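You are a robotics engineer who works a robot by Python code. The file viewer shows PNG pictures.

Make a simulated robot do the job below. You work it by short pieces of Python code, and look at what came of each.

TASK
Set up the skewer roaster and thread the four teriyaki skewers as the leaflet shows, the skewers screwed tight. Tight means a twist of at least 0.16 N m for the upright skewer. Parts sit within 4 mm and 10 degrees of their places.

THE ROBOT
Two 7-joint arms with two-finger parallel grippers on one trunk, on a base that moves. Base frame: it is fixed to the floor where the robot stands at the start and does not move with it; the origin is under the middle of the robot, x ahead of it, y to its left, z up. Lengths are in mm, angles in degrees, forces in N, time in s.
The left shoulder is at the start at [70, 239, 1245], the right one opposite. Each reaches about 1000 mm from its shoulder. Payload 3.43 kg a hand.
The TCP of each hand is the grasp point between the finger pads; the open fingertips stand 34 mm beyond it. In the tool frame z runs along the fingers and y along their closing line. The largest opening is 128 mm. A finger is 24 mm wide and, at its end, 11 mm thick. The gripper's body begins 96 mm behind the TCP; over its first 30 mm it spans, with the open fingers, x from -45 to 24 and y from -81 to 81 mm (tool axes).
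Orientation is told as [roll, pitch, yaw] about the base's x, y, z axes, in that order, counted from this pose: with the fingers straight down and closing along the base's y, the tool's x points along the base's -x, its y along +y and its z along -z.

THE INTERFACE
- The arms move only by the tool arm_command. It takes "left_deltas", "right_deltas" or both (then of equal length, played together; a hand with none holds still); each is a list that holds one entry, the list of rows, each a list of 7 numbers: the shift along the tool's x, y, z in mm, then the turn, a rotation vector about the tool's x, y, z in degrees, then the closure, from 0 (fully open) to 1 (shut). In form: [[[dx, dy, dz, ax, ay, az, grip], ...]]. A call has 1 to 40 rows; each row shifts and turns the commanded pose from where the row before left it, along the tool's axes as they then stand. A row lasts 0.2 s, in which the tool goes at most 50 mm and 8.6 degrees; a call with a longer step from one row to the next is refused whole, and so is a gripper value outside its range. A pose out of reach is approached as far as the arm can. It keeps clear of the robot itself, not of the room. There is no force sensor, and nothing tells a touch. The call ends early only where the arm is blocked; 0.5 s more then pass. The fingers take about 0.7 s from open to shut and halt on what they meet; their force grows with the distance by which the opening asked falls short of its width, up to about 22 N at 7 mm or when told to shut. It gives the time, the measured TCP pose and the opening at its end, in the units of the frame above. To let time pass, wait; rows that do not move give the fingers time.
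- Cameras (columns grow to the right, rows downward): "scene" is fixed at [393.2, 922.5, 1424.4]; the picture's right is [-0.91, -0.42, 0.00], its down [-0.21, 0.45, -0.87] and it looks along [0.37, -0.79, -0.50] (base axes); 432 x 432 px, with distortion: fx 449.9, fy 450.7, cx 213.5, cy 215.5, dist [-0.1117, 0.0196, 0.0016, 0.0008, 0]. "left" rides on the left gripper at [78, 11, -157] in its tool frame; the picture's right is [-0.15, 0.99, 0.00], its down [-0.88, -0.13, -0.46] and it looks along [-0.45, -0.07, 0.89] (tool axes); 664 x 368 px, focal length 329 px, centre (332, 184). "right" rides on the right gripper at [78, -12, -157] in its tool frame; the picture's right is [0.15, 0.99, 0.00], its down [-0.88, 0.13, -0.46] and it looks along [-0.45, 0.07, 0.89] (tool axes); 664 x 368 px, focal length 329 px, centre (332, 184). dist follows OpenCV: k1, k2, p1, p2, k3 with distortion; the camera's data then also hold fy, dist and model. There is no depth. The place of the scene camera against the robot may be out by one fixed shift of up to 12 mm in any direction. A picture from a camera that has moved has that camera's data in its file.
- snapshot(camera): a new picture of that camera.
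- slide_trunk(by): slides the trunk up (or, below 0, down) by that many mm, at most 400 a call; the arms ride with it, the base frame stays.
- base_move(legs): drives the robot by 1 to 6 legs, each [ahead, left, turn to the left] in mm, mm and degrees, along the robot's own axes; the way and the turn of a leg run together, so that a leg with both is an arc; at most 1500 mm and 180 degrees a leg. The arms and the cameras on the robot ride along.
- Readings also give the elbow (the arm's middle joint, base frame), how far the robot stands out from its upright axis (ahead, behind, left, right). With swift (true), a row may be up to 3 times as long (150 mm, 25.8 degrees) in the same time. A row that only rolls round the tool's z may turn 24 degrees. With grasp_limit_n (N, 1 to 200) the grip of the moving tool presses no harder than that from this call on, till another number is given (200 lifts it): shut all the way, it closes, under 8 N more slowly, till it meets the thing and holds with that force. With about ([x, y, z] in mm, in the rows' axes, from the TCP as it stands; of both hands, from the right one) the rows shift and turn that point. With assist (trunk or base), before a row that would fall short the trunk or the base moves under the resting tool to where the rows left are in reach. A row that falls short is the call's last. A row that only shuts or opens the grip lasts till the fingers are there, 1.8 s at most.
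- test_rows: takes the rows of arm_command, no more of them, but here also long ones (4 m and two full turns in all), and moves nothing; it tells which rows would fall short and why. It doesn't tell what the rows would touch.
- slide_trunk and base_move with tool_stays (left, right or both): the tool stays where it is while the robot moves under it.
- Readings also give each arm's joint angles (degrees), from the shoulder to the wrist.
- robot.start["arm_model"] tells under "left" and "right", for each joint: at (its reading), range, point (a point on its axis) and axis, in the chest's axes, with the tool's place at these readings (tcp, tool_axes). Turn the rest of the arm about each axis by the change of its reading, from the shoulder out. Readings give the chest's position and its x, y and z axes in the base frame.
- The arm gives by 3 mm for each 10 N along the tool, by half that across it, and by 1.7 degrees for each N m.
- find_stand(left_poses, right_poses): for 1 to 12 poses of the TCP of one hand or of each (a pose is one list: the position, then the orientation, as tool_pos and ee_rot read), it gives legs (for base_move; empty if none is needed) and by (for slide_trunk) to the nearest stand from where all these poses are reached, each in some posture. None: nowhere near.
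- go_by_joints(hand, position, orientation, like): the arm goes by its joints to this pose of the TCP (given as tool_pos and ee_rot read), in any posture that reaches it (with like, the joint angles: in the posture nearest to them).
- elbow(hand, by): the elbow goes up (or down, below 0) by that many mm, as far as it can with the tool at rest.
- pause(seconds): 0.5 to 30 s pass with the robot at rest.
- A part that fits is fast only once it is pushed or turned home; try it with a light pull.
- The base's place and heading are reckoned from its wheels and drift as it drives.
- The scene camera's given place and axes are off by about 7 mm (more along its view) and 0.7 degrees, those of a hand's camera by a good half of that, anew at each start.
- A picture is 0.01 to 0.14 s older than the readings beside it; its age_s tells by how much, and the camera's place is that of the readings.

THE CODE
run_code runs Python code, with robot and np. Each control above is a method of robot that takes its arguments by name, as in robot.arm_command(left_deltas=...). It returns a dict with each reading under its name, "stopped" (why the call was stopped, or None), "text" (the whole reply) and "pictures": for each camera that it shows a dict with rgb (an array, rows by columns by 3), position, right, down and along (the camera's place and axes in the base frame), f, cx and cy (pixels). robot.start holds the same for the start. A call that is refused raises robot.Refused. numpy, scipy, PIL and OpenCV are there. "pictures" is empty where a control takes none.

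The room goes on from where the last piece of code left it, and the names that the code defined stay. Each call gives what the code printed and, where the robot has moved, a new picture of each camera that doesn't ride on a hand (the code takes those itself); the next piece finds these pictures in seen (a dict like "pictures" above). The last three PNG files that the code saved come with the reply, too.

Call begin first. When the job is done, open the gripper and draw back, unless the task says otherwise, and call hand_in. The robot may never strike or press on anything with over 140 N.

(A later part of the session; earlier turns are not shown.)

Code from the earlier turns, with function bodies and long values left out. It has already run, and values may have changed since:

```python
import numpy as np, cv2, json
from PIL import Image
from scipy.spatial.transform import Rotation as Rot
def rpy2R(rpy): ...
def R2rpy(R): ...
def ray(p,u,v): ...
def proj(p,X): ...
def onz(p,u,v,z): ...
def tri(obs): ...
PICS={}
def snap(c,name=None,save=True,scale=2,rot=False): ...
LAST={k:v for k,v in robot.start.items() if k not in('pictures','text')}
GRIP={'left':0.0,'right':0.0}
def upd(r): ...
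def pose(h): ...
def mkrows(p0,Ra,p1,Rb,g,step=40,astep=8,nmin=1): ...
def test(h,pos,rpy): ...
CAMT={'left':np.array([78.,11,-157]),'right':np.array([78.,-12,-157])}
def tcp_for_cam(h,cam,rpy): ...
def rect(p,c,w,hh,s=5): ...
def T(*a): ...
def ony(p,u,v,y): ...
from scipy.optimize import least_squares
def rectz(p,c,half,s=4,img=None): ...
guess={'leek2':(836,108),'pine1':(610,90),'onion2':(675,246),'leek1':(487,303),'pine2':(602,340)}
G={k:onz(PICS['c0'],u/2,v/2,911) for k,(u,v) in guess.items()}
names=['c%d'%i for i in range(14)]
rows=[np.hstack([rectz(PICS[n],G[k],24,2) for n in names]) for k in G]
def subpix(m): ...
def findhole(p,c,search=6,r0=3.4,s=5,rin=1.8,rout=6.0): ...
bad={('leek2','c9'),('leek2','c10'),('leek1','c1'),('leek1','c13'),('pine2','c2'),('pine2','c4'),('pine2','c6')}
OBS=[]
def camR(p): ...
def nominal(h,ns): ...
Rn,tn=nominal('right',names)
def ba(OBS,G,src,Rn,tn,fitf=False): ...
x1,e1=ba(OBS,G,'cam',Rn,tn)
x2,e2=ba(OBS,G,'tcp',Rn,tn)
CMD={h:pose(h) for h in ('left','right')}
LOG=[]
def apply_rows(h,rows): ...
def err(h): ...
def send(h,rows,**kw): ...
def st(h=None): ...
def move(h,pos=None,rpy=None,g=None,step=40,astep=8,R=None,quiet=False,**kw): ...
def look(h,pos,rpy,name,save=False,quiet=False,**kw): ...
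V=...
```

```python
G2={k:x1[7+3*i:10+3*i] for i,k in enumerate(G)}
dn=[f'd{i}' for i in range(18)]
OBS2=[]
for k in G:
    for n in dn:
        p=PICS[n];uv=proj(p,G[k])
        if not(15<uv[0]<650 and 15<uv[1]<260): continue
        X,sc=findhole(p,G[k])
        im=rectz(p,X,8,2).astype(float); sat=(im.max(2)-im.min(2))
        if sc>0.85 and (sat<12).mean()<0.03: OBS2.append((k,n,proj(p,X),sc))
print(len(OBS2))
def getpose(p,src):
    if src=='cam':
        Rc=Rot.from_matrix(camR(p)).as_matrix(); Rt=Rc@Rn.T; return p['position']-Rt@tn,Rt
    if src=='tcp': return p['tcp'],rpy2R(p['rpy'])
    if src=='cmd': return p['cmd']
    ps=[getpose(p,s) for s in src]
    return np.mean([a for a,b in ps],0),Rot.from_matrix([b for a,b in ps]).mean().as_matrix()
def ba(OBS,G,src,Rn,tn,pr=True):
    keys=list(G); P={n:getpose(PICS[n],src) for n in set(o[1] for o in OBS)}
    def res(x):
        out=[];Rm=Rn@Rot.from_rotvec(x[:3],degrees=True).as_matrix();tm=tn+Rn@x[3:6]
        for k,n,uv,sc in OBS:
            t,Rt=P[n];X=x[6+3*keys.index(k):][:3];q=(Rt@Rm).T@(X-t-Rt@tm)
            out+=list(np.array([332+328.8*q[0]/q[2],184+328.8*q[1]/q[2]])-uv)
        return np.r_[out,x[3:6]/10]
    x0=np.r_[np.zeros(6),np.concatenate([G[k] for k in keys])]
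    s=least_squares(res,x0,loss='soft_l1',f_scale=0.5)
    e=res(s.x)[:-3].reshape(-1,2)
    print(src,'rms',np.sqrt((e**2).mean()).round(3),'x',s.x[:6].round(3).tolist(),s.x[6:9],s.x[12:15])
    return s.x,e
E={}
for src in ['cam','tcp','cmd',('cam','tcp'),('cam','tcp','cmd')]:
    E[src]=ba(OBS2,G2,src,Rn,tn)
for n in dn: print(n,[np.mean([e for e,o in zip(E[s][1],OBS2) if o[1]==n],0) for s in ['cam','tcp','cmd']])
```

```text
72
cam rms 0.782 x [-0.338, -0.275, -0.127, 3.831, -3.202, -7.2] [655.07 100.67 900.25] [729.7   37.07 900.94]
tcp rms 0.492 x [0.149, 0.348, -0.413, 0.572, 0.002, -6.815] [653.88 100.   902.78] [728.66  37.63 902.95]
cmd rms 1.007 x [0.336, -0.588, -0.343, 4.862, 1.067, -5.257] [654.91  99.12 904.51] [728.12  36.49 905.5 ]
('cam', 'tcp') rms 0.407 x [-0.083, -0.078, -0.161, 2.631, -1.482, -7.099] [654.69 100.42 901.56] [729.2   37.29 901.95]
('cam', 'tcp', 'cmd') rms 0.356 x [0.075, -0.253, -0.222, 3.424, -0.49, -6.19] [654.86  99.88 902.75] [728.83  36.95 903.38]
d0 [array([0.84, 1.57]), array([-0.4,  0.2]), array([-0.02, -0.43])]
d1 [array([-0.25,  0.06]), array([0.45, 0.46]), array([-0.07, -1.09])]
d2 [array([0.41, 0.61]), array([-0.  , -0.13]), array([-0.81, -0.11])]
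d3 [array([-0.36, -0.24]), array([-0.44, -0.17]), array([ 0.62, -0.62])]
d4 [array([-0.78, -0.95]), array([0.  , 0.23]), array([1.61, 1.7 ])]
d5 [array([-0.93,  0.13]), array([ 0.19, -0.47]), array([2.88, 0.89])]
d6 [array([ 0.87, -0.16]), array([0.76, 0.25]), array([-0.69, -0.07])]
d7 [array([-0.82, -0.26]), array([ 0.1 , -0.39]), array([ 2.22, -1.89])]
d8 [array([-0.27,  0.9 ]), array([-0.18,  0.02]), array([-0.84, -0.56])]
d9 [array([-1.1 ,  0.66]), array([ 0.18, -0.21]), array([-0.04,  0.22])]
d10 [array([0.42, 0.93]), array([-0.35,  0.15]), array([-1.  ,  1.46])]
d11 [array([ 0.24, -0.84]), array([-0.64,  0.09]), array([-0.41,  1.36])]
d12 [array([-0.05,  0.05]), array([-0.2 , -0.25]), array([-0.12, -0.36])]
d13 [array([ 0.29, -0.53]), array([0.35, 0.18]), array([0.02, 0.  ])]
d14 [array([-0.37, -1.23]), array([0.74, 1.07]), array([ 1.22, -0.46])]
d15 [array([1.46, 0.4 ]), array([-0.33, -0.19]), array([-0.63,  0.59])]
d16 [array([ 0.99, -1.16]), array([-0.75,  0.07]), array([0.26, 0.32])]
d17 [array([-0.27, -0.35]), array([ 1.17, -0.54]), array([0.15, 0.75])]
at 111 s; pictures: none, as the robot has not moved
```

```python
def fused(p):
    srcs=[('tcp',1/0.5**2,1/0.1**2),('cam',1/0.75**2,1/0.1**2)]+([('cmd',1/1.2**2,1/0.1**2)] if 'cmd' in p else [])
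    ps=[getpose(p,s[0]) for s in srcs]
    return np.average([a for a,b in ps],0,weights=[s[1] for s in srcs]),Rot.from_matrix([b for a,b in ps]).mean(weights=[s[2] for s in srcs]).as_matrix()
Rn,tn=nominal('right',names+dn);print(tn)
def ba2(OBS,G,Rn,tn,extra=None):
    keys=list(G); ns=sorted(set(o[1] for o in OBS)); P={n:fused(PICS[n]) for n in ns};K=6+3*len(keys)
    def res(x):
        out=[];Rm=Rn@Rot.from_rotvec(x[:3],degrees=True).as_matrix();tm=tn+x[3:6]
        d=x[K:].reshape(-1,6);dR=Rot.from_rotvec(d[:,3:],degrees=True).as_matrix()
        for k,n,uv,sc in OBS:
            i=ns.index(n);t,Rt=P[n];t=t+d[i,:3];Rt=dR[i]@Rt;X=x[6+3*keys.index(k):][:3];q=(Rt@Rm).T@(X-t-Rt@tm)
            out+=list((np.array([332+328.8*q[0]/q[2],184+328.8*q[1]/q[2]])-uv)/0.2)
        return np.r_[out,x[3:6]/5,(d[:,:3]/0.4).ravel(),(d[:,3:]/0.07).ravel()]
    x0=np.r_[np.zeros(6),np.concatenate([G[k] for k in keys]),np.zeros(6*len(ns))]
    s=least_squares(res,x0,loss='soft_l1',f_scale=2)
    cov=np.linalg.inv(s.jac.T@s.jac)
    e=res(s.x)[:2*len(OBS)]*0.2
    print('rms',np.sqrt((e**2).mean()),'x',s.x[:6],'sd',np.sqrt(np.diag(cov))[:9]);print(s.x[6:K].reshape(-1,3)); print('pose dev',s.x[K:].reshape(-1,6).std(0))
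    return Rn@Rot.from_rotvec(s.x[:3],degrees=True).as_matrix(),tn+s.x[3:6],{k:s.x[6+3*i:9+3*i] for i,k in enumerate(keys)}
Rm,tm,G3=ba2(OBS+OBS2,G2,Rn,tn)
CAL={'right':dict(Rn=Rn,tn=tn,Rm=Rm,tm=tm)}
def toolcam(h,rgb=None):
    c=CAL[h];return dict(position=c['tm'],right=c['Rm'][:,0],down=c['Rm'][:,1],along=c['Rm'][:,2],f=328.8,cx=332.,cy=184.,rgb=rgb)
tc=toolcam('right')
pts=[(12,-64,34),(-12,-64,34),(12,64,34),(-12,64,34),(12,-64,-40),(-12,-64,-20),(12,64,-40),(-12,64,-20)]
def crop(p,box,s=4,marks=(),name=None):
    x0,y0,x1,y1=box
    M=np.array([[1/s,0,x0],[0,1/s,y0]])
    im=cv2.warpAffine(p['rgb'],M,(int((x1-x0)*s),int((y1-y0)*s)),flags=cv2.INTER_CUBIC|cv2.WARP_INVERSE_MAP)
    for m in marks:
        c=(int(round((m[0]-x0)*s)),int(round((m[1]-y0)*s)));cv2.drawMarker(im,c,(255,0,0),cv2.MARKER_CROSS,9,1)
    if name: Image.fromarray(im).save(name+'.png')
    return im
a=crop(PICS['d3'],(160,110,250,220),7,proj(tc,pts));b=crop(PICS['d3'],(405,140,495,250),7,proj(tc,pts))
Image.fromarray(np.hstack([a,b])).save('m.png')
```

```text
[  77.12  -11.35 -156.43]
rms 0.11730540114462136 x [ 0.05 -0.13 -0.28  4.14  2.55 -5.25] sd [0.06 0.09 0.11 0.35 0.35 0.57 0.2  0.2  0.44]
[[654.56  99.95 902.42]
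 [662.26  -3.11 902.82]
 [728.91  37.22 902.61]
 [774.12 -54.43 902.79]
 [785.19   7.09 902.83]]
pose dev [0.23 0.28 0.39 0.02 0.02 0.03]
at 111 s; pictures: m.png
```

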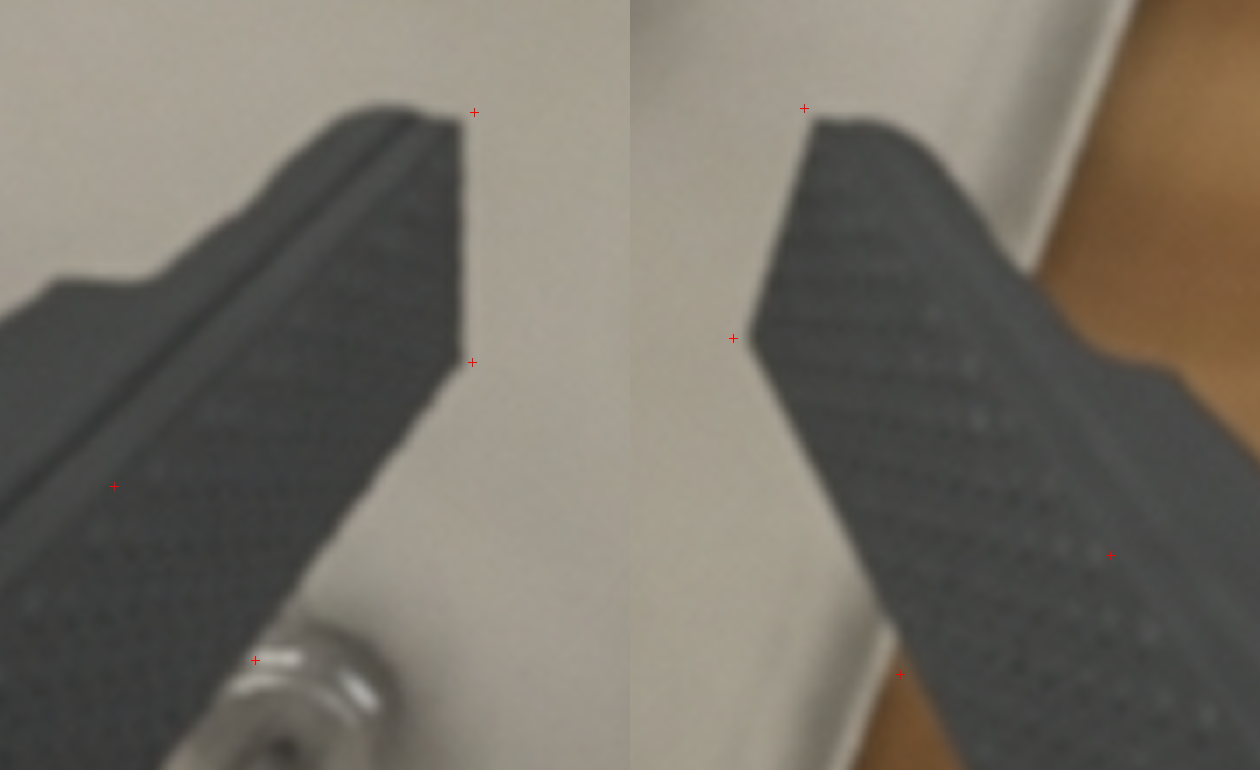

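```python
def fusedh(p,h):
    c=CAL[h]
    Rc=Rot.from_matrix(camR(p['raw'])).as_matrix(); Rt=Rc@c['Rn'].T
    ps=[(p['tcp'],rpy2R(p['rpy'])),(p['raw']['position']-Rt@c['tn'],Rt)];w=[4,1.8];wr=[1,1]
    if 'cmd' in p: ps.append(p['cmd']);w.append(0.7);wr.append(1)
    return np.average([a for a,b in ps],0,weights=w),Rot.from_matrix([b for a,b in ps]).mean(weights=wr).as_matrix()
def setpose(p,t,R):
    c=CAL[p['cam']];Rc=R@c['Rm']
    p['T']=(t,R);p['position']=t+R@c['tm'];p['right'],p['down'],p['along']=Rc.T
def cal(p):
    h=p['cam']
    if 'raw' not in p: p['raw']={k:p[k] for k in('position','right','down','along')}
    if h in CAL: setpose(p,*fusedh(p,h))
    return p
def snap(c,name=None,save=True,scale=2,rot=False,usecmd=True):
    r=robot.snapshot(camera=c); p=dict(r['pictures'][c]);p['cam']=c
    if c!='scene':
        p['tcp']=np.array(LAST[c+'_tool_pos']);p['rpy']=np.array(LAST[c+'_ee_rot']);p['gap']=LAST[c+'_finger_gap']
        if usecmd and np.linalg.norm(CMD[c][0]-p['tcp'])<4: p['cmd']=CMD[c]
        cal(p)
    if name: PICS[name]=p
    if save:
        im=Image.fromarray(p['rgb'])
        if rot: im=im.rotate(180)
        im.resize((im.width*scale,im.height*scale),Image.LANCZOS).save(f'{name or c}.png')
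    return p
def look(h,pos,rpy,name,save=False,quiet=False,**kw):
    move(h,pos,rpy,quiet=True,**kw)
    upd(robot.pause(seconds=0.5))
    p=snap(h,name,save=save)
    if not quiet: print(name,CMD[h][0].round(1),'err',err(h)[0].round(1),err(h)[1].round(2),'q',LAST[h+'_joint angles'],'elb',LAST[h+'_elbow'])
    return p
for n in names+dn: cal(PICS[n])
move('right',[720,30,1100],[0,0,0])
look('right',[800,-100,1100],[0,0,0],'e0',True)
look('right',[920,-110,1100],[0,0,0],'e1',True)
look('right',[740,-250,1100],[0,0,0],'e2',True)
```

```text
right cmd [ 720.   30. 1100.] [0. 0. 0.] err [-1.3 -0.5  0.7] [ 0.2 -0.1  0.2] gap 128.0 q [123.4, 41.7, -119.8, 118.9, -71.1, 73.2, -112.7] elb [561.2, -256.9, 1423.4] t 111.8
e0 [ 800. -100. 1100.] err [ 1.9 -0.4  1.6] [ 0.3 -0.1  0.2] q [121.5, 49.8, -122.3, 100.6, -71.7, 79.3, -137.2] elb [530.8, -307.5, 1386.7]
e1 [ 920. -110. 1100.] err [ 1.3  0.4 -0.6] [ 0.3 -0.1  0.2] q [113.0, 37.8, -119.6, 71.6, -67.9, 81.8, -153.1] elb [605.9, -236.3, 1372.6]
e2 [ 740. -250. 1100.] err [ 0.2  1.5 -2.3] [ 0.3 -0.1  0.2] q [124.1, 69.1, -120.5, 102.1, -78.3, 88.9, -150.9] elb [427.9, -383.9, 1331.8]
at 118 s; pictures: scene, e0.png, e1.png, e2.png
```

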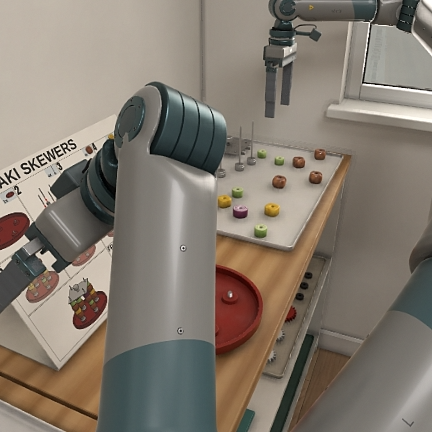

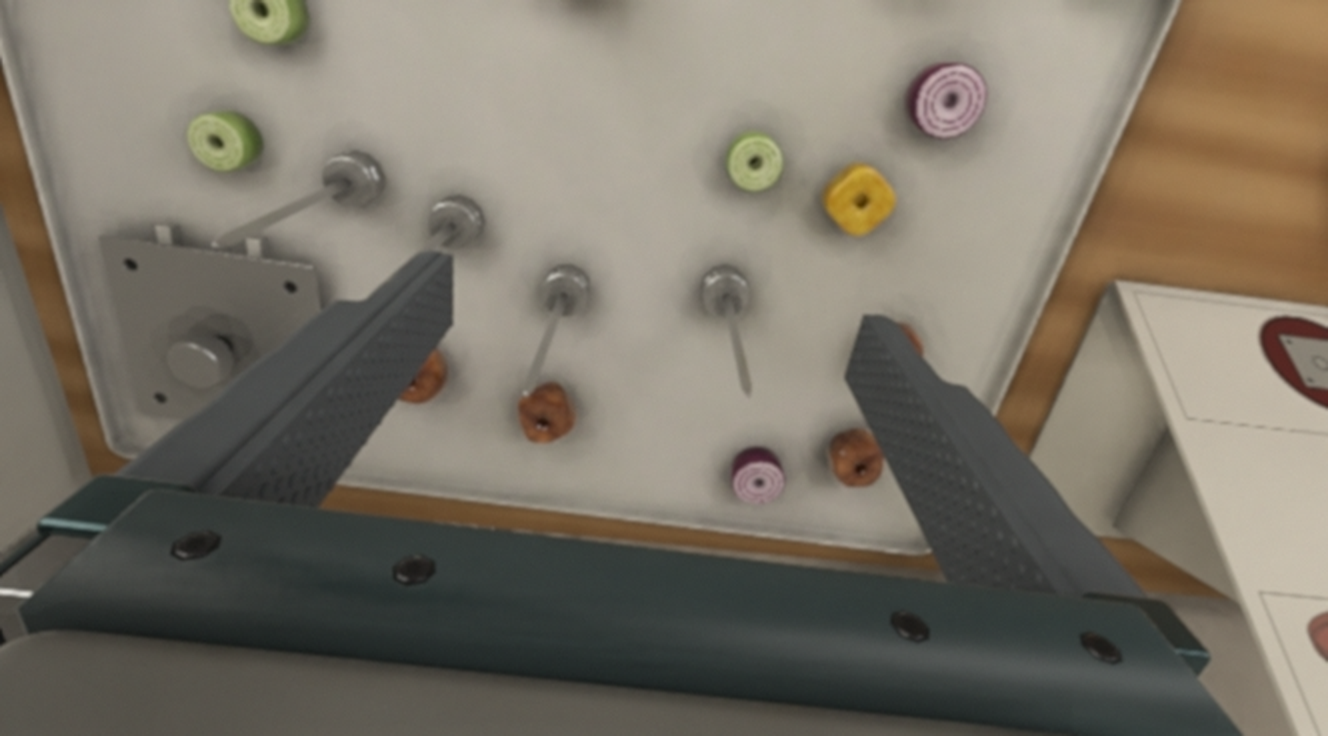

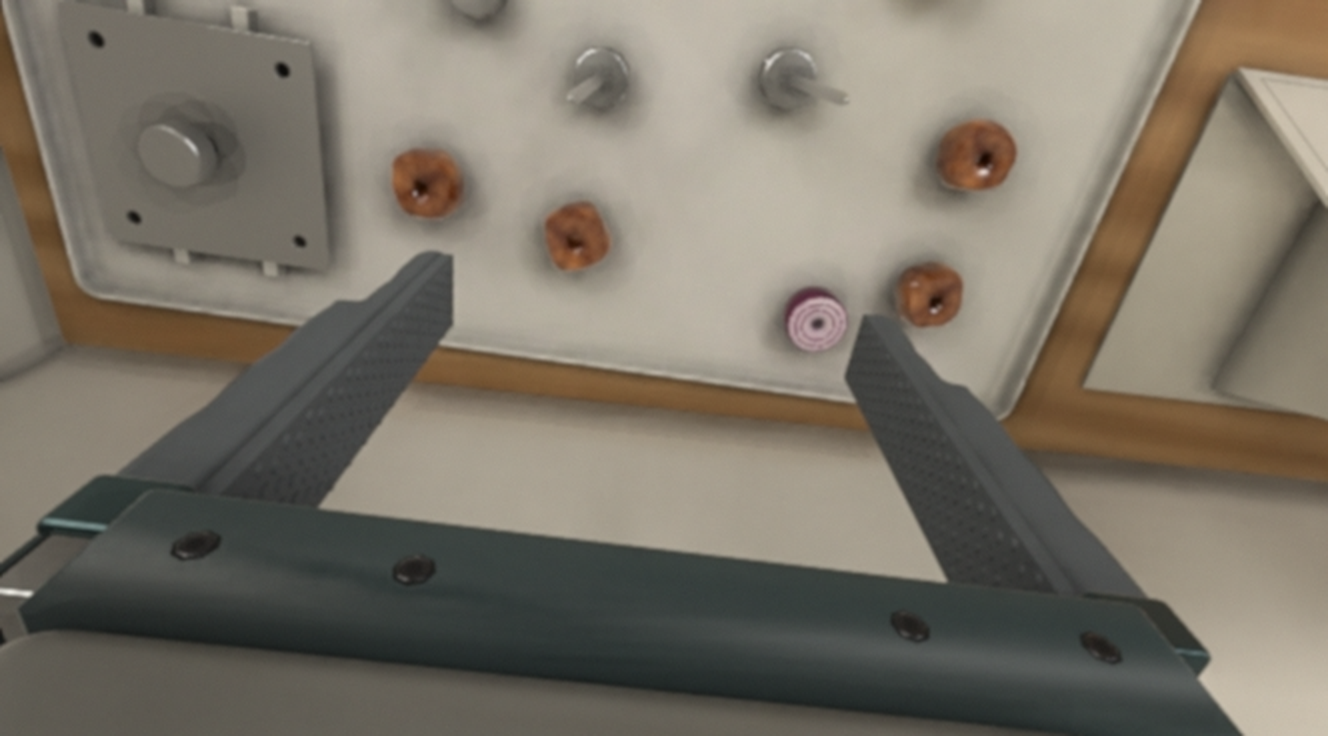

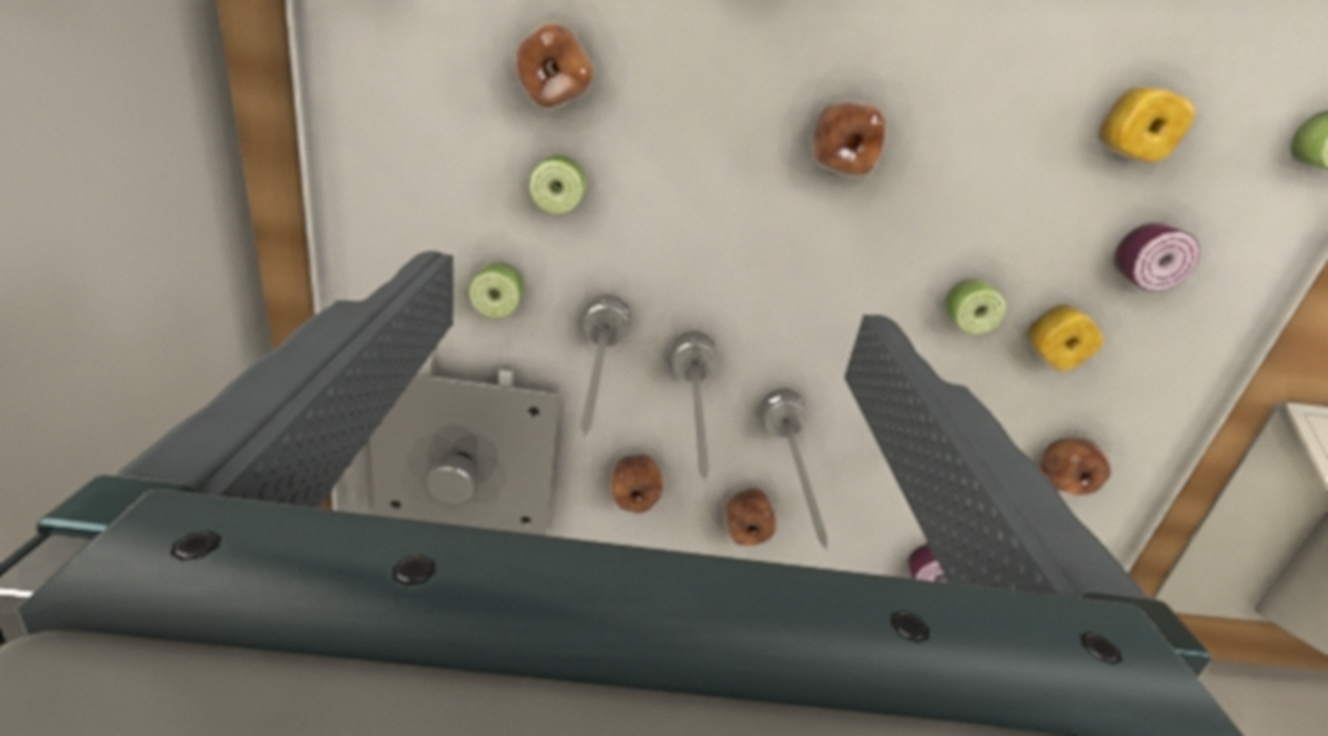

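```python
for nm,a in {
 'tip1':[('e0',748,397),('e1',849,99)],
 'tip2':[('e0',525,398),('e1',568,98),('e2',825,548)],
 'tip4':[('e0',214,246),('e2',584,435)],
 'onion1':[('e0',759,482),('e1',817,323)],
 'meat2':[('e0',860,468),('e1',936,302)],
 'meat3':[('e0',543,424),('e1',574,244),('e2',753,529)],
 'meat4':[('e1',421,189),('e2',638,492)],
 'meat1':[('e1',984,159),('e2',1087,472)],
 'ph2':[('e0',290,287),('e1',282,69),('e2',533,411)],
 'ph1':[('e0',131,264),('e1',96,39)],
 'ph3':[('e0',160,398),('e1',134,217),('e2',395,504)],
 'ph4':[('e1',299,241),('e2',525,519)],
 'knob':[('e0',194,364),('e1',172,155),('e2',449,483)],
 'leek4':[('e0',215,141),('e2',494,293)],
 'leek3':[('e0',260,9),('e2',556,186)],
}.items(): print(nm,*T(*a))
move('right',[740,-53,1080],[0,-20,0])
look('right',[770,-53,985],[0,-50,0],'s0',True)
```

```text
tip1 [ 850.34  -54.93 1021.9 ] [0.08, 0.08]
tip2 [ 865.36 -148.8  1019.27] [1.36, 0.68, 0.78]
tip4 [ 818.37 -269.39 1018.96] [0.11, 0.11]
onion1 [977.62  -7.12 903.49] [0.38, 0.38]
meat2 [952.16  54.38 909.59] [0.0, 0.0]
meat3 [ 949.74 -152.96  909.57] [0.31, 0.15, 0.45]
meat4 [ 932.32 -235.35  907.84] [0.94, 0.94]
meat1 [872.72  55.6  904.09] [0.83, 0.83]
ph2 [ 886.35 -308.97  896.28] [0.25, 0.43, 0.45]
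ph1 [ 886.05 -398.48  896.48] [0.04, 0.04]
ph3 [ 976.44 -399.2   896.42] [0.22, 0.46, 0.35]
ph4 [ 976.39 -309.36  895.86] [0.17, 0.17]
knob [ 931.67 -354.71  922.01] [0.37, 0.8, 0.46]
leek4 [ 806.57 -335.55  902.95] [0.07, 0.07]
leek3 [ 740.54 -305.03  902.24] [0.11, 0.11]
right cmd [ 740.  -53. 1080.] [ -0. -20.   0.] err [ 2.9 -0.5 -0.1] [0.2 0.3 0.3] gap 128.0 q [119.5, 58.2, -117.1, 129.2, -98.1, 71.9, -109.4] elb [493.1, -346.3, 1361.4] t 120.7
s0 [770. -53. 985.] err [-0.3 -0.8  1.9] [ 0.13 -0.2  -0.15] q [97.2, 61.1, -122.1, 139.6, -161.6, 70.5, -80.7] elb [501.5, -360.7, 1258.6]
at 123 s; pictures: scene, s0.png
```

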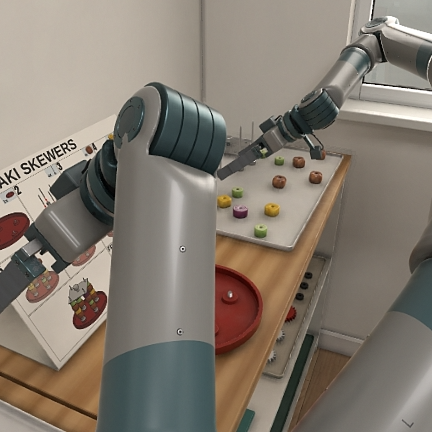

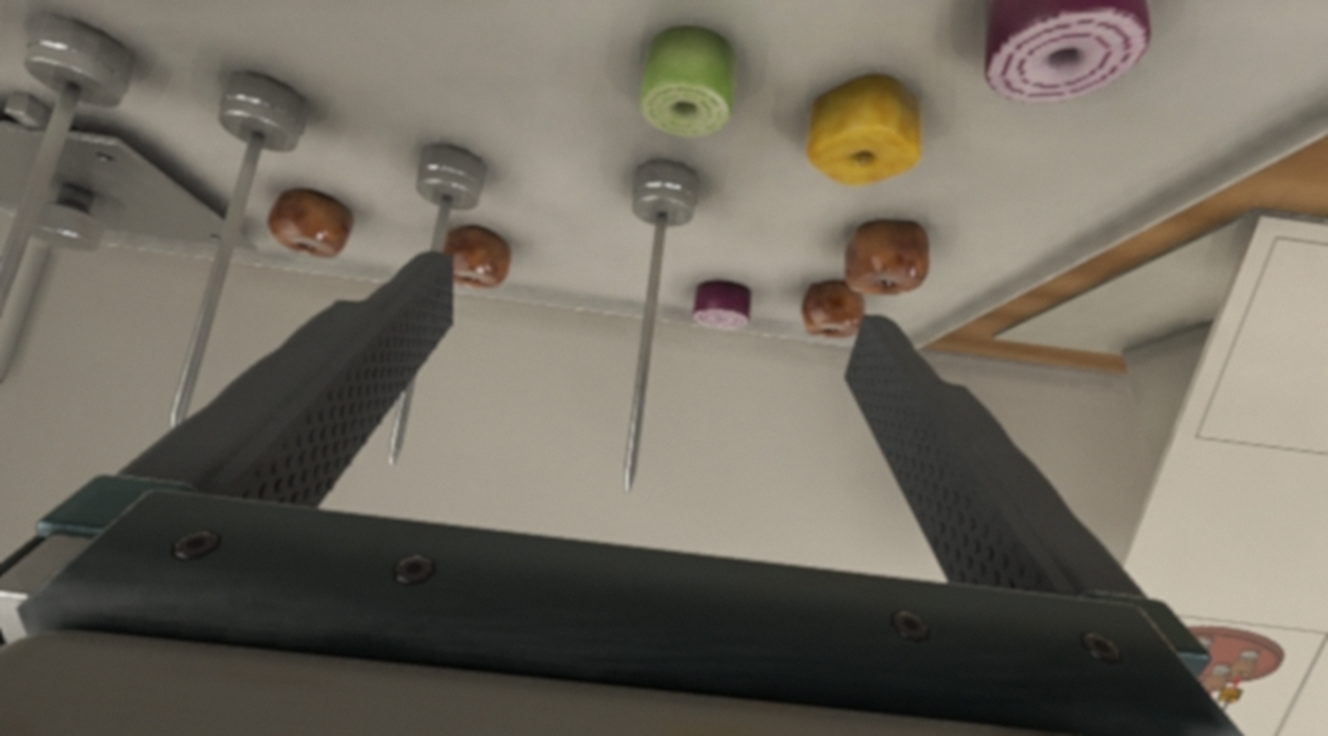

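```python
print(T(('e0',748,397),('e1',849,99),('s0',628,492)))
print(T(('e0',729,301),('e1',797,84),('s0',662,216)))
def circ(c,r,n=60):
    a=np.linspace(0,2*np.pi,n); return np.array(c,float)+r*np.stack([np.cos(a),np.sin(a),0*a],1)
def overlay(p,curves,box=None,s=6,name=None,pad=12,rot=False,marks=()):
    uv=[np.atleast_2d(proj(p,c)) for c in curves]
    if box is None:
        al=np.vstack(uv);box=(*(al.min(0)-pad),*(al.max(0)+pad))
    im=crop(p,box,s,marks)
    cols=[(255,0,0),(0,255,255),(255,255,0),(0,255,0),(255,0,255)]
    for i,u in enumerate(uv):
        q=((u-np.array(box[:2]))*s)
        for a in q: cv2.circle(im,(int(round(a[0]*16)),int(round(a[1]*16))),14,cols[i%5],-1,cv2.LINE_AA,4)
    if rot: im=im[::-1,::-1].copy()
    if name: Image.fromarray(im).save(name+'.png')
    return im
def hcat(ims,name):
    H=max(i.shape[0] for i in ims)
    im=np.hstack([np.pad(i,((0,H-i.shape[0]),(0,4),(0,0))) for i in ims])
    if name: Image.fromarray(im).save(name+'.png')
    return im
c=np.array([850.6,-54.9,0]);Z=np.array([0,0,1.])
cur=[circ(c+Z*884.5,13,30),circ(c+Z*900.5,13,30)]
hcat([overlay(PICS[n],cur,s=9,rot=True) for n in ['s0','e0','e1']],'m')
c=np.array([774.1,-54.4,0])
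cur=[circ(c+Z*884.5,13.5,30),circ(c+Z*902.8,13.5,30)]
hcat([overlay(PICS[n],cur,s=9,rot=True) for n in ['s0','e0']],'m2')
```

```text
(array([ 851.15,  -54.09, 1018.81]), [0.79, 0.67, 0.36])
(array([853.07, -52.31, 902.02]), [0.44, 1.86, 2.1])
at 123 s; pictures: m.png, m2.png
```

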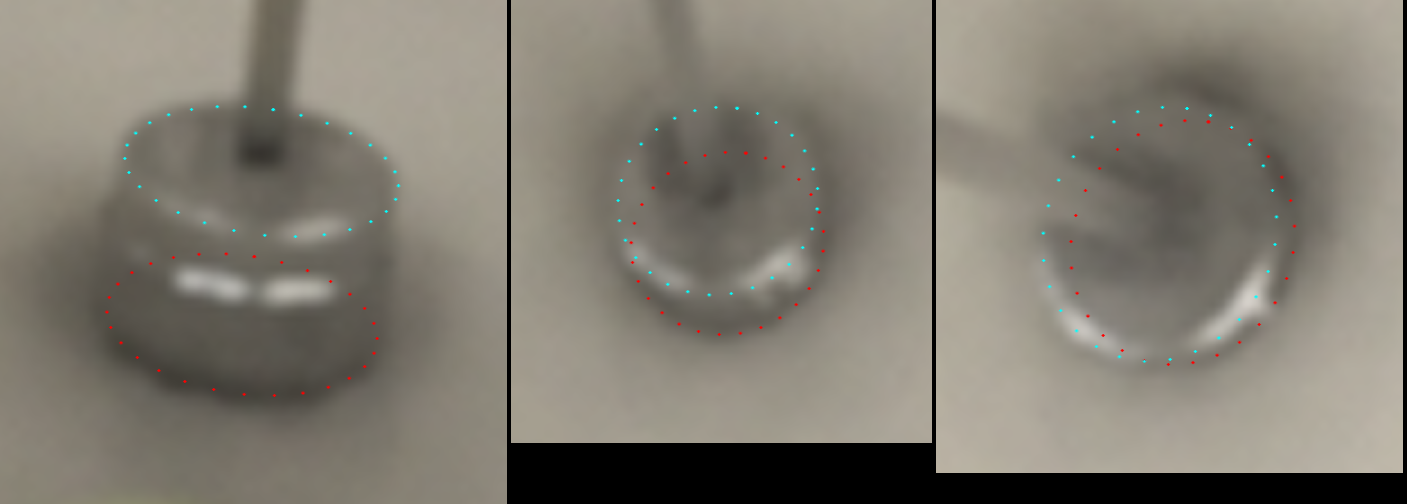

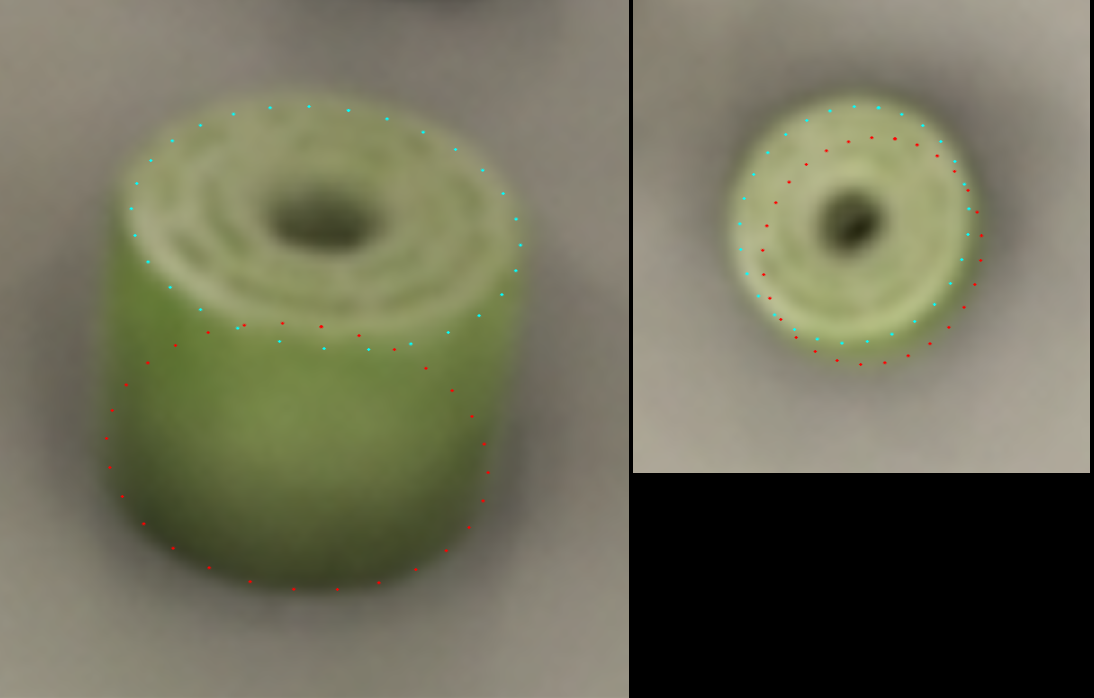

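```python
move('right',[740,-30,1080],[0,-15,0])
move('right',[700,100,1100],[0,0,0])
print(LAST['left_tool_pos'],LAST['left_ee_rot'],CMD['left'][0])
rpyL=[0,-55,-80]
t=tcp_for_cam('left',[620,800,1020],rpyL);print(t, t-236*rpy2R(rpyL)[:,2])
p0,Ra=CMD['left']
rows=mkrows(p0,Ra,[700,640,1090],rpy2R([0,-50,-40]),0)+mkrows(np.array([700,640,1090.]),rpy2R([0,-50,-40]),t,rpy2R(rpyL),0)
print(robot.test_rows(left_deltas=[rows])['text'])
```

```text
right cmd [ 740.  -30. 1080.] [  0. -15.  -0.] err [-1.5  0.6  1.8] [0.3 0.  0.2] gap 128.0 q [118.8, 53.8, -115.3, 126.9, -92.0, 73.6, -108.9] elb [518.1, -326.3, 1367.7] t 124.6
right cmd [ 700.  100. 1100.] [ 0.  0. -0.] err [-1.8  1.6 -1.4] [-0.  -0.2 -0.1] gap 128.0 q [117.4, 34.9, -109.9, 120.9, -72.7, 75.8, -100.4] elb [601.2, -219.0, 1409.0] t 126.1
[727.9, 631.0, 1132.4] [0.0, -45.0, -0.4] [ 728.5  632.5 1131.4]
[639.27 627.38 993.84] [ 605.7   817.76 1129.21]
left hand would fall short: row 5, 6, 7, 8, 9, 10, 11 (row 5: joint 7 at its end (1 is at the shoulder); short by 10.0 mm and 7.0 degrees; another posture of the arm reaches the last pose; with assist the robot looks for a place from which the rows are in reach)
at 126 s; pictures: scene
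```

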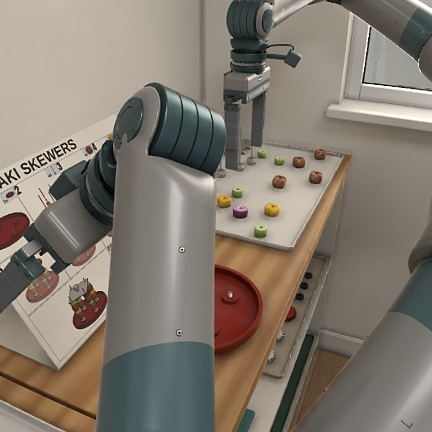

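```python
AM=robot.start['arm_model']
def fk(h,q,chest=None):
    m=AM[h];R=np.eye(3);t=np.zeros(3);pts=[]
    for i in range(7):
        a=np.array(m['axis'][i]);a=a/np.linalg.norm(a);pt=np.array(m['point'][i])
        pts.append(R@pt+t)
        Ri=Rot.from_rotvec(a*np.radians(q[i]-m['at'][i])).as_matrix()
        t=t+R@(pt-Ri@pt);R=R@Ri
    cp=np.array(LAST['chest position']);cR=np.array(LAST['chest axes']).T
    return cp+cR@(R@np.array(m['tcp'])+t),cR@R@np.array(m['tool_axes']).T,np.array([cp+cR@p for p in pts])
for h in('left','right'):
    p,R,pts=fk(h,LAST[h+'_joint angles']);print(p,R2rpy(R),pts[3],LAST[h+'_tool_pos'],LAST[h+'_elbow'])
def ik(h,pos,R,q0,elz=None):
    rg=np.array(AM[h]['range'],float)
    def res(q):
        p,Rr,pts=fk(h,q)
        return np.r_[p-pos,5*Rot.from_matrix(Rr@R.T).as_rotvec(degrees=True),0.01*(q-q0),0 if elz is None else 0.05*(pts[3][2]-elz)]
    s=least_squares(res,np.clip(q0,rg[:,0]+.1,rg[:,1]-.1),bounds=(rg[:,0],rg[:,1]))
    return s.x,np.linalg.norm(res(s.x)[:6]),fk(h,s.x)[2][3]
q0=np.array(LAST['left_joint angles'])
for cam,rp in [([620,800,1020],[0,-55,-80]),([560,760,1020],[0,-55,-60]),([500,700,1020],[0,-55,-45]),([500,680,1020],[0,-55,-30])]:
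    t=tcp_for_cam('left',cam,rp)
    for elz in (1050,1150,1250,1350):
        q,e,el=ik('left',t,rpy2R(rp),q0,elz);print(cam,rp,t.round(),q.round(),round(e,1),el.round())
```

```text
[ 722.47  631.24 1134.71] [  0.   -45.23  -0.48] [ 424.32  847.1  1074.39] [727.9, 631.0, 1132.4] [426.1, 844.4, 1074.4]
[ 693.25  101.88 1101.7 ] [ 0.14 -0.54 -0.02] [ 600.21 -216.53 1409.22] [698.2, 101.6, 1098.6] [601.2, -219.0, 1409.0]
[620, 800, 1020] [0, -55, -80] [639. 627. 994.] [ -33.  121.  -17.  112. -164.  -45. -139.] 1.1 [ 418.  857. 1407.]
[620, 800, 1020] [0, -55, -80] [639. 627. 994.] [ -33.  121.  -17.  112. -164.  -45. -139.] 0.8 [ 418.  857. 1407.]
[620, 800, 1020] [0, -55, -80] [639. 627. 994.] [ -33.  121.  -17.  112. -164.  -45. -139.] 0.5 [ 418.  856. 1407.]
[620, 800, 1020] [0, -55, -80] [639. 627. 994.] [ -33.  121.  -17.  112. -164.  -45. -139.] 0.2 [ 418.  856. 1408.]
[560, 760, 1020] [0, -55, -60] [637. 604. 994.] [ -14.  110.  -27.  127. -164.  -19. -129.] 1.2 [ 337.  891. 1371.]
[560, 760, 1020] [0, -55, -60] [637. 604. 994.] [ -14.  110.  -27.  127. -164.  -19. -129.] 0.9 [ 338.  891. 1371.]
[560, 760, 1020] [0, -55, -60] [637. 604. 994.] [ -14.  110.  -27.  127. -164.  -19. -129.] 0.5 [ 338.  891. 1372.]
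[560, 760, 1020] [0, -55, -60] [637. 604. 994.] [ -14.  111.  -27.  127. -164.  -19. -129.] 0.1 [ 338.  891. 1373.]
[500, 700, 1020] [0, -55, -45] [615. 570. 994.] [  74.   99. -103.  142. -119.   16. -172.] 2.1 [ 241.  913. 1251.]
[500, 700, 1020] [0, -55, -45] [615. 570. 994.] [  70.   99.  -99.  142. -119.   15. -172.] 1.1 [ 243.  913. 1255.]
[500, 700, 1020] [0, -55, -45] [615. 570. 994.] [  65.   99.  -95.  142. -119.   14. -172.] 0.1 [ 244.  913. 1260.]
[500, 700, 1020] [0, -55, -45] [615. 570. 994.] [  15.  102.  -52.  142. -164.    7. -125.] 0.2 [ 279.  909. 1313.]
[500, 680, 1020] [0, -55, -30] [645. 584. 994.] [ -29.   59.   22.  144. -121.   51. -171.] 3.3 [ 201.  859. 1050.]
[500, 680, 1020] [0, -55, -30] [645. 584. 994.] [ -45.   73.   26.  144. -133.   36. -155.] 3.3 [ 220.  899. 1149.]
[500, 680, 1020] [0, -55, -30] [645. 584. 994.] [ -66.   81.   41.  144. -145.   29. -140.] 3.3 [ 242.  911. 1206.]
[500, 680, 1020] [0, -55, -30] [645. 584. 994.] [ -66.   81.   41.  144. -145.   29. -140.] 3.3 [ 242.  911. 1206.]
at 126 s; pictures: none, as the robot has not moved
```

```python
rng=np.random.default_rng(0)
rg=np.array(AM['left']['range'],float)
for cam,rp in [([620,800,1030],[0,-50,-80]),([560,760,1030],[0,-50,-60]),([680,780,1030],[0,-50,-90]),([560,720,1060],[0,-40,-40]),([600,740,1060],[0,-35,-55])]:
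    t=tcp_for_cam('left',cam,rp);seenq=[]
    print(cam,rp,t.round())
    for k in range(14):
        q,e,el=ik('left',t,rpy2R(rp),rng.uniform(rg[:,0],rg[:,1]) if k else q0,1120)
        if e<1 and all(np.abs(q-s).max()>25 for s in seenq):
            seenq.append(q);print('   ',q.round(),round(e,1),el.round())
```

```text
[620, 800, 1030] [0, -50, -80] [639. 630. 989.]
    [ -33.  124.  -18.  114. -164.  -41. -138.] 0.9 [ 429.  844. 1425.]
    [ 130.   92. -147.  114.  -47.   54.  101.] 0.4 [ 298.  913. 1231.]
    [-12.  72.  11. 114. -62.  71. 114.] 0.0 [ 281.  894. 1120.]
    [ 96.   0. 113. 114.  83. 115. -14.] 0.4 [ 701.  514. 1278.]
    [-12.  72.  11. 114. 118. -71. -66.] 0.0 [ 281.  895. 1120.]
    [  96.    0.  113.  114.  -97. -115.  166.] 0.4 [ 701.  514. 1278.]
[560, 760, 1030] [0, -50, -60] [636. 607. 989.]
    [-31.  70.  26. 128. 103. -54. -41.] 0.0 [ 233.  892. 1118.]
    [ 135.  103. -147.  128.  -73.   45.  136.] 0.3 [ 240.  906. 1172.]
    [ 97.  -1. 116. 128.  95. 115.  -7.] 0.4 [ 701.  501. 1286.]
[680, 780, 1030] [0, -50, -90] [669. 610. 989.]
    [-66. 100.  45. 107. -37.  56.  89.] 0.2 [ 375.  901. 1267.]
    [ 16.  72. -17. 107. -60.  77. 109.] 0.0 [ 346.  888. 1119.]
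    [ -44.  130.   -8.  107. -164.  -49. -140.] 0.9 [ 487.  813. 1424.]
    [  96.   -4.  114.  107.  -99. -115.  168.] 0.4 [ 702.  483. 1278.]
    [ 16.  72. -17. 107. 120. -77. -71.] 0.0 [ 346.  888. 1120.]
[560, 720, 1060] [0, -40, -40] [676. 608. 990.]
    [ 91. -14. 106. 134. 114. 115.  22.] 0.4 [ 695.  406. 1249.]
    [ 133.   92. -147.  134.   75.  -41.    6.] 0.5 [ 299.  913. 1232.]
[600, 740, 1060] [0, -35, -55] [679. 608. 976.]
    [ 88. -16. 102. 126. 108. 115.  15.] 0.3 [ 693.  398. 1227.]
    [  3.  72.  -4. 127.  87. -67. -20.] 0.0 [ 316.  892. 1119.]
    [  3.  73.  -4. 126. -93.  67. 160.] 0.0 [ 316.  892. 1120.]
    [-66.  94.  51. 127.  93. -43. -20.] 0.2 [ 335.  910. 1251.]
at 126 s; pictures: none, as the robot has not moved
```

```python
rpL=[0,-50,-90];tL=tcp_for_cam('left',[670,790,1130],rpL)
q1,e,el=ik('left',tL,rpy2R(rpL),np.array([16,72,-17,107,-60,77,109.]),1130);print(q1,e,el)
q0=np.array(LAST['left_joint angles'])
for s in np.linspace(0,1,11):
    p,R,pts=fk('left',q0+s*(q1-q0));print(p.round(),(p+R@CAMT['left']).round(),pts[3].round(),pts[5].round())
```

```text
[ 19.33  71.78  -4.47 109.87 -56.34  87.31 119.47] 0.0006303844308532293 [ 351.99  890.02 1130.19]
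[ 722.  631. 1135.] [ 556.  644. 1190.] [ 424.  847. 1074.] [ 555.  633. 1301.]
[ 718.  629. 1114.] [ 560.  616. 1190.] [ 416.  852. 1078.] [ 570.  646. 1297.]
[ 711.  626. 1097.] [ 575.  594. 1203.] [ 408.  857. 1083.] [ 584.  660. 1293.]
[ 702.  624. 1083.] [ 602.  585. 1222.] [ 400.  862. 1087.] [ 597.  675. 1288.]
[ 693.  621. 1073.] [ 638.  593. 1237.] [ 392.  867. 1093.] [ 610.  690. 1282.]
[ 683.  619. 1066.] [ 677.  617. 1242.] [ 385.  871. 1098.] [ 621.  707. 1276.]
[ 675.  617. 1064.] [ 710.  654. 1232.] [ 378.  875. 1104.] [ 631.  724. 1269.]
[ 668.  615. 1065.] [ 727.  698. 1209.] [ 371.  879. 1110.] [ 640.  743. 1262.]
[ 662.  615. 1070.] [ 725.  739. 1178.] [ 364.  883. 1116.] [ 648.  761. 1255.]
[ 659.  616. 1078.] [ 704.  771. 1148.] [ 358.  887. 1123.] [ 654.  781. 1248.]
[ 659.  620. 1089.] [ 670.  790. 1130.] [ 352.  890. 1130.] [ 659.  800. 1241.]
at 126 s; pictures: none, as the robot has not moved
```

```python
r=upd(robot.go_by_joints(hand='left',position=[float(x) for x in tL],orientation=rpL,like=[float(x) for x in q1]))
CMD['left']=(tL,rpy2R(rpL));st('left')
look('left',tcp_for_cam('left',[670,780,1030],rpL),rpL,'o0',True)
st('right')
```

```text
left cmd [ 659.   619.6 1088.8] [ -0. -50. -90.] err [ 2.2  1.1 -0.6] [ 0.1  0.1 -0.1] gap 127.7 q [18.5, 74.2, -5.5, 110.7, -54.9, 84.9, 118.2] elb [344.8, 895.7, 1146.7] t 132.5
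o0 [659.  609.6 988.8] err [-2.6  0.9 -0.4] [0.1  0.06 0.02] q [8.4, 69.7, -7.1, 109.9, -62.2, 79.2, 110.6] elb [335.1, 882.4, 1103.9]
right cmd [ 700.  100. 1100.] [ 0.  0. -0.] err [-1.3  1.1 -2.1] [ 0.1 -0.2 -0.1] gap 128.0 q [117.1, 35.0, -110.0, 120.8, -72.9, 75.7, -100.5] elb [603.8, -218.8, 1404.3] t 134.2
at 134 s; pictures: scene, o0.png
```

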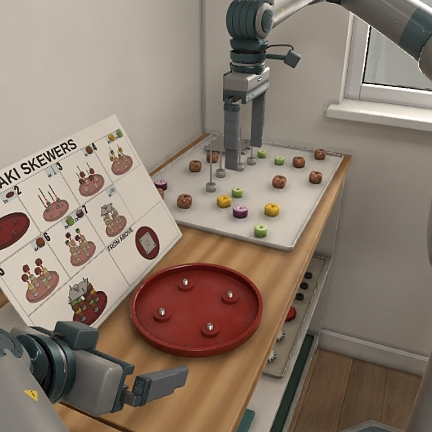

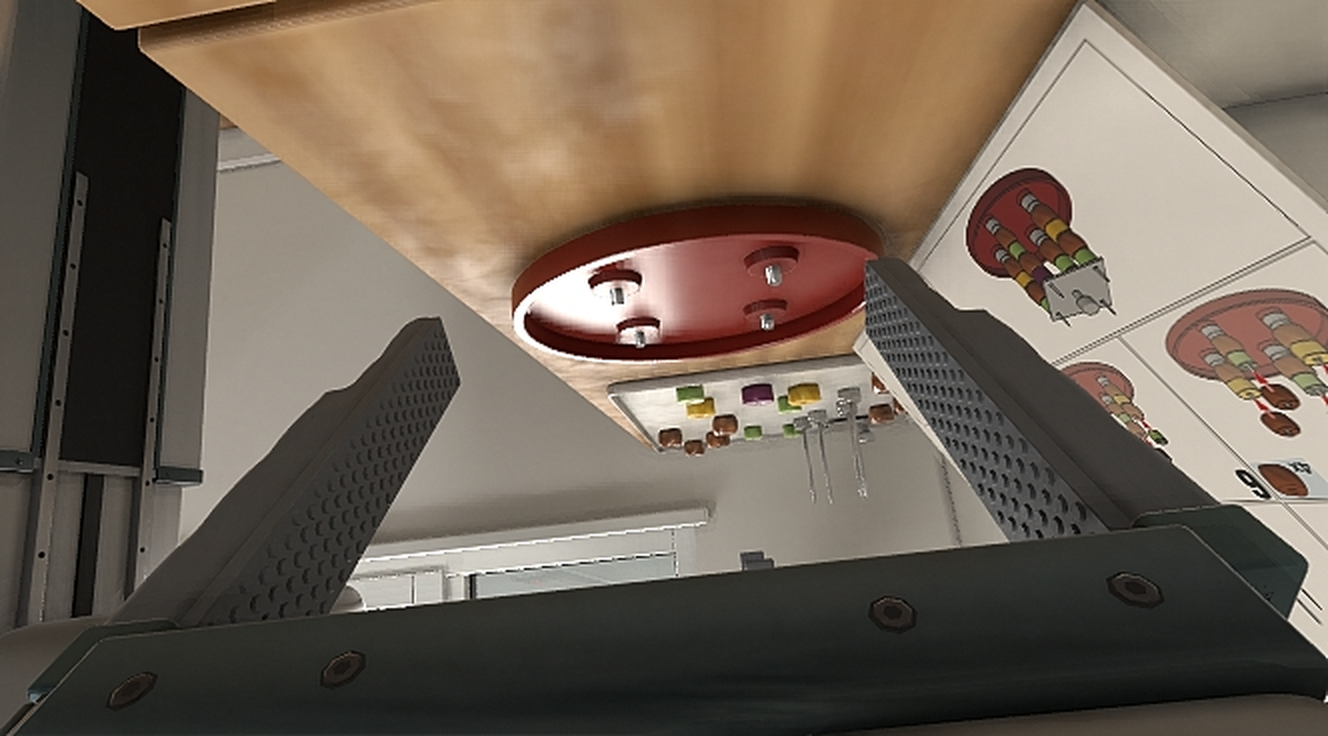

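```python
rpL=[0,-60,-90]
look('left',tcp_for_cam('left',[670,700,1010],rpL),rpL,'o1')
look('left',tcp_for_cam('left',[690,600,985],rpL),rpL,'o2',True)
look('left',tcp_for_cam('left',[670,700,1010],rpL),rpL,'o1b')
look('left',tcp_for_cam('left',[670,745,1000],rpL),rpL,'o3')
move('right',[690,378,1100],[0,0,0])
look('right',[700,378,1000],[0,0,0],'b0',True)
look('right',[690,378,960],[0,0,-90],'b1',True)
```

```text
o1 [659. 525. 999.] err [1.  2.3 0.7] [ 0.2  -0.05  0.09] q [11.6, 62.1, -10.2, 115.1, -61.4, 73.8, 116.5] elb [350.4, 857.1, 1053.4]
o2 [679. 425. 974.] err [ 1.2 -1.2  1.2] [-0.   -0.1   0.07] q [21.1, 51.0, -22.3, 118.7, -75.2, 70.0, 128.1] elb [403.3, 810.6, 999.1]
o1b [659. 525. 999.] err [-1.   2.9  1. ] [-0.   -0.05 -0.01] q [11.2, 62.4, -10.0, 115.3, -61.3, 73.7, 116.4] elb [349.1, 861.6, 1056.2]
o3 [659. 570. 989.] err [1.3 1.5 3. ] [-0.   -0.1   0.07] q [7.8, 64.8, -7.0, 110.0, -57.6, 76.6, 109.5] elb [334.9, 867.9, 1067.9]
right cmd [ 690.  378. 1100.] [0. 0. 0.] err [-0.3  2.4 -0. ] [-0.  -0.2 -0.1] gap 128.0 q [114.4, -2.1, -103.9, 96.2, -66.7, 73.8, -88.3] elb [663.2, 47.2, 1418.8] t 142.9
b0 [ 700.  378. 1000.] err [-2.8 -0.6  2.2] [ 0.2  0.  -0. ] q [107.0, -3.6, -110.5, 96.7, -74.6, 67.2, -86.2] elb [681.9, 61.9, 1361.9]
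b1 [690. 378. 960.] err [-0.3  1.1  0. ] [-0.2  0.1  0.1] q [111.3, -8.8, -122.1, 97.2, -69.3, 54.3, 2.8] elb [672.4, 92.3, 1389.4]
at 149 s; pictures: scene, o2.png, b0.png, b1.png
```

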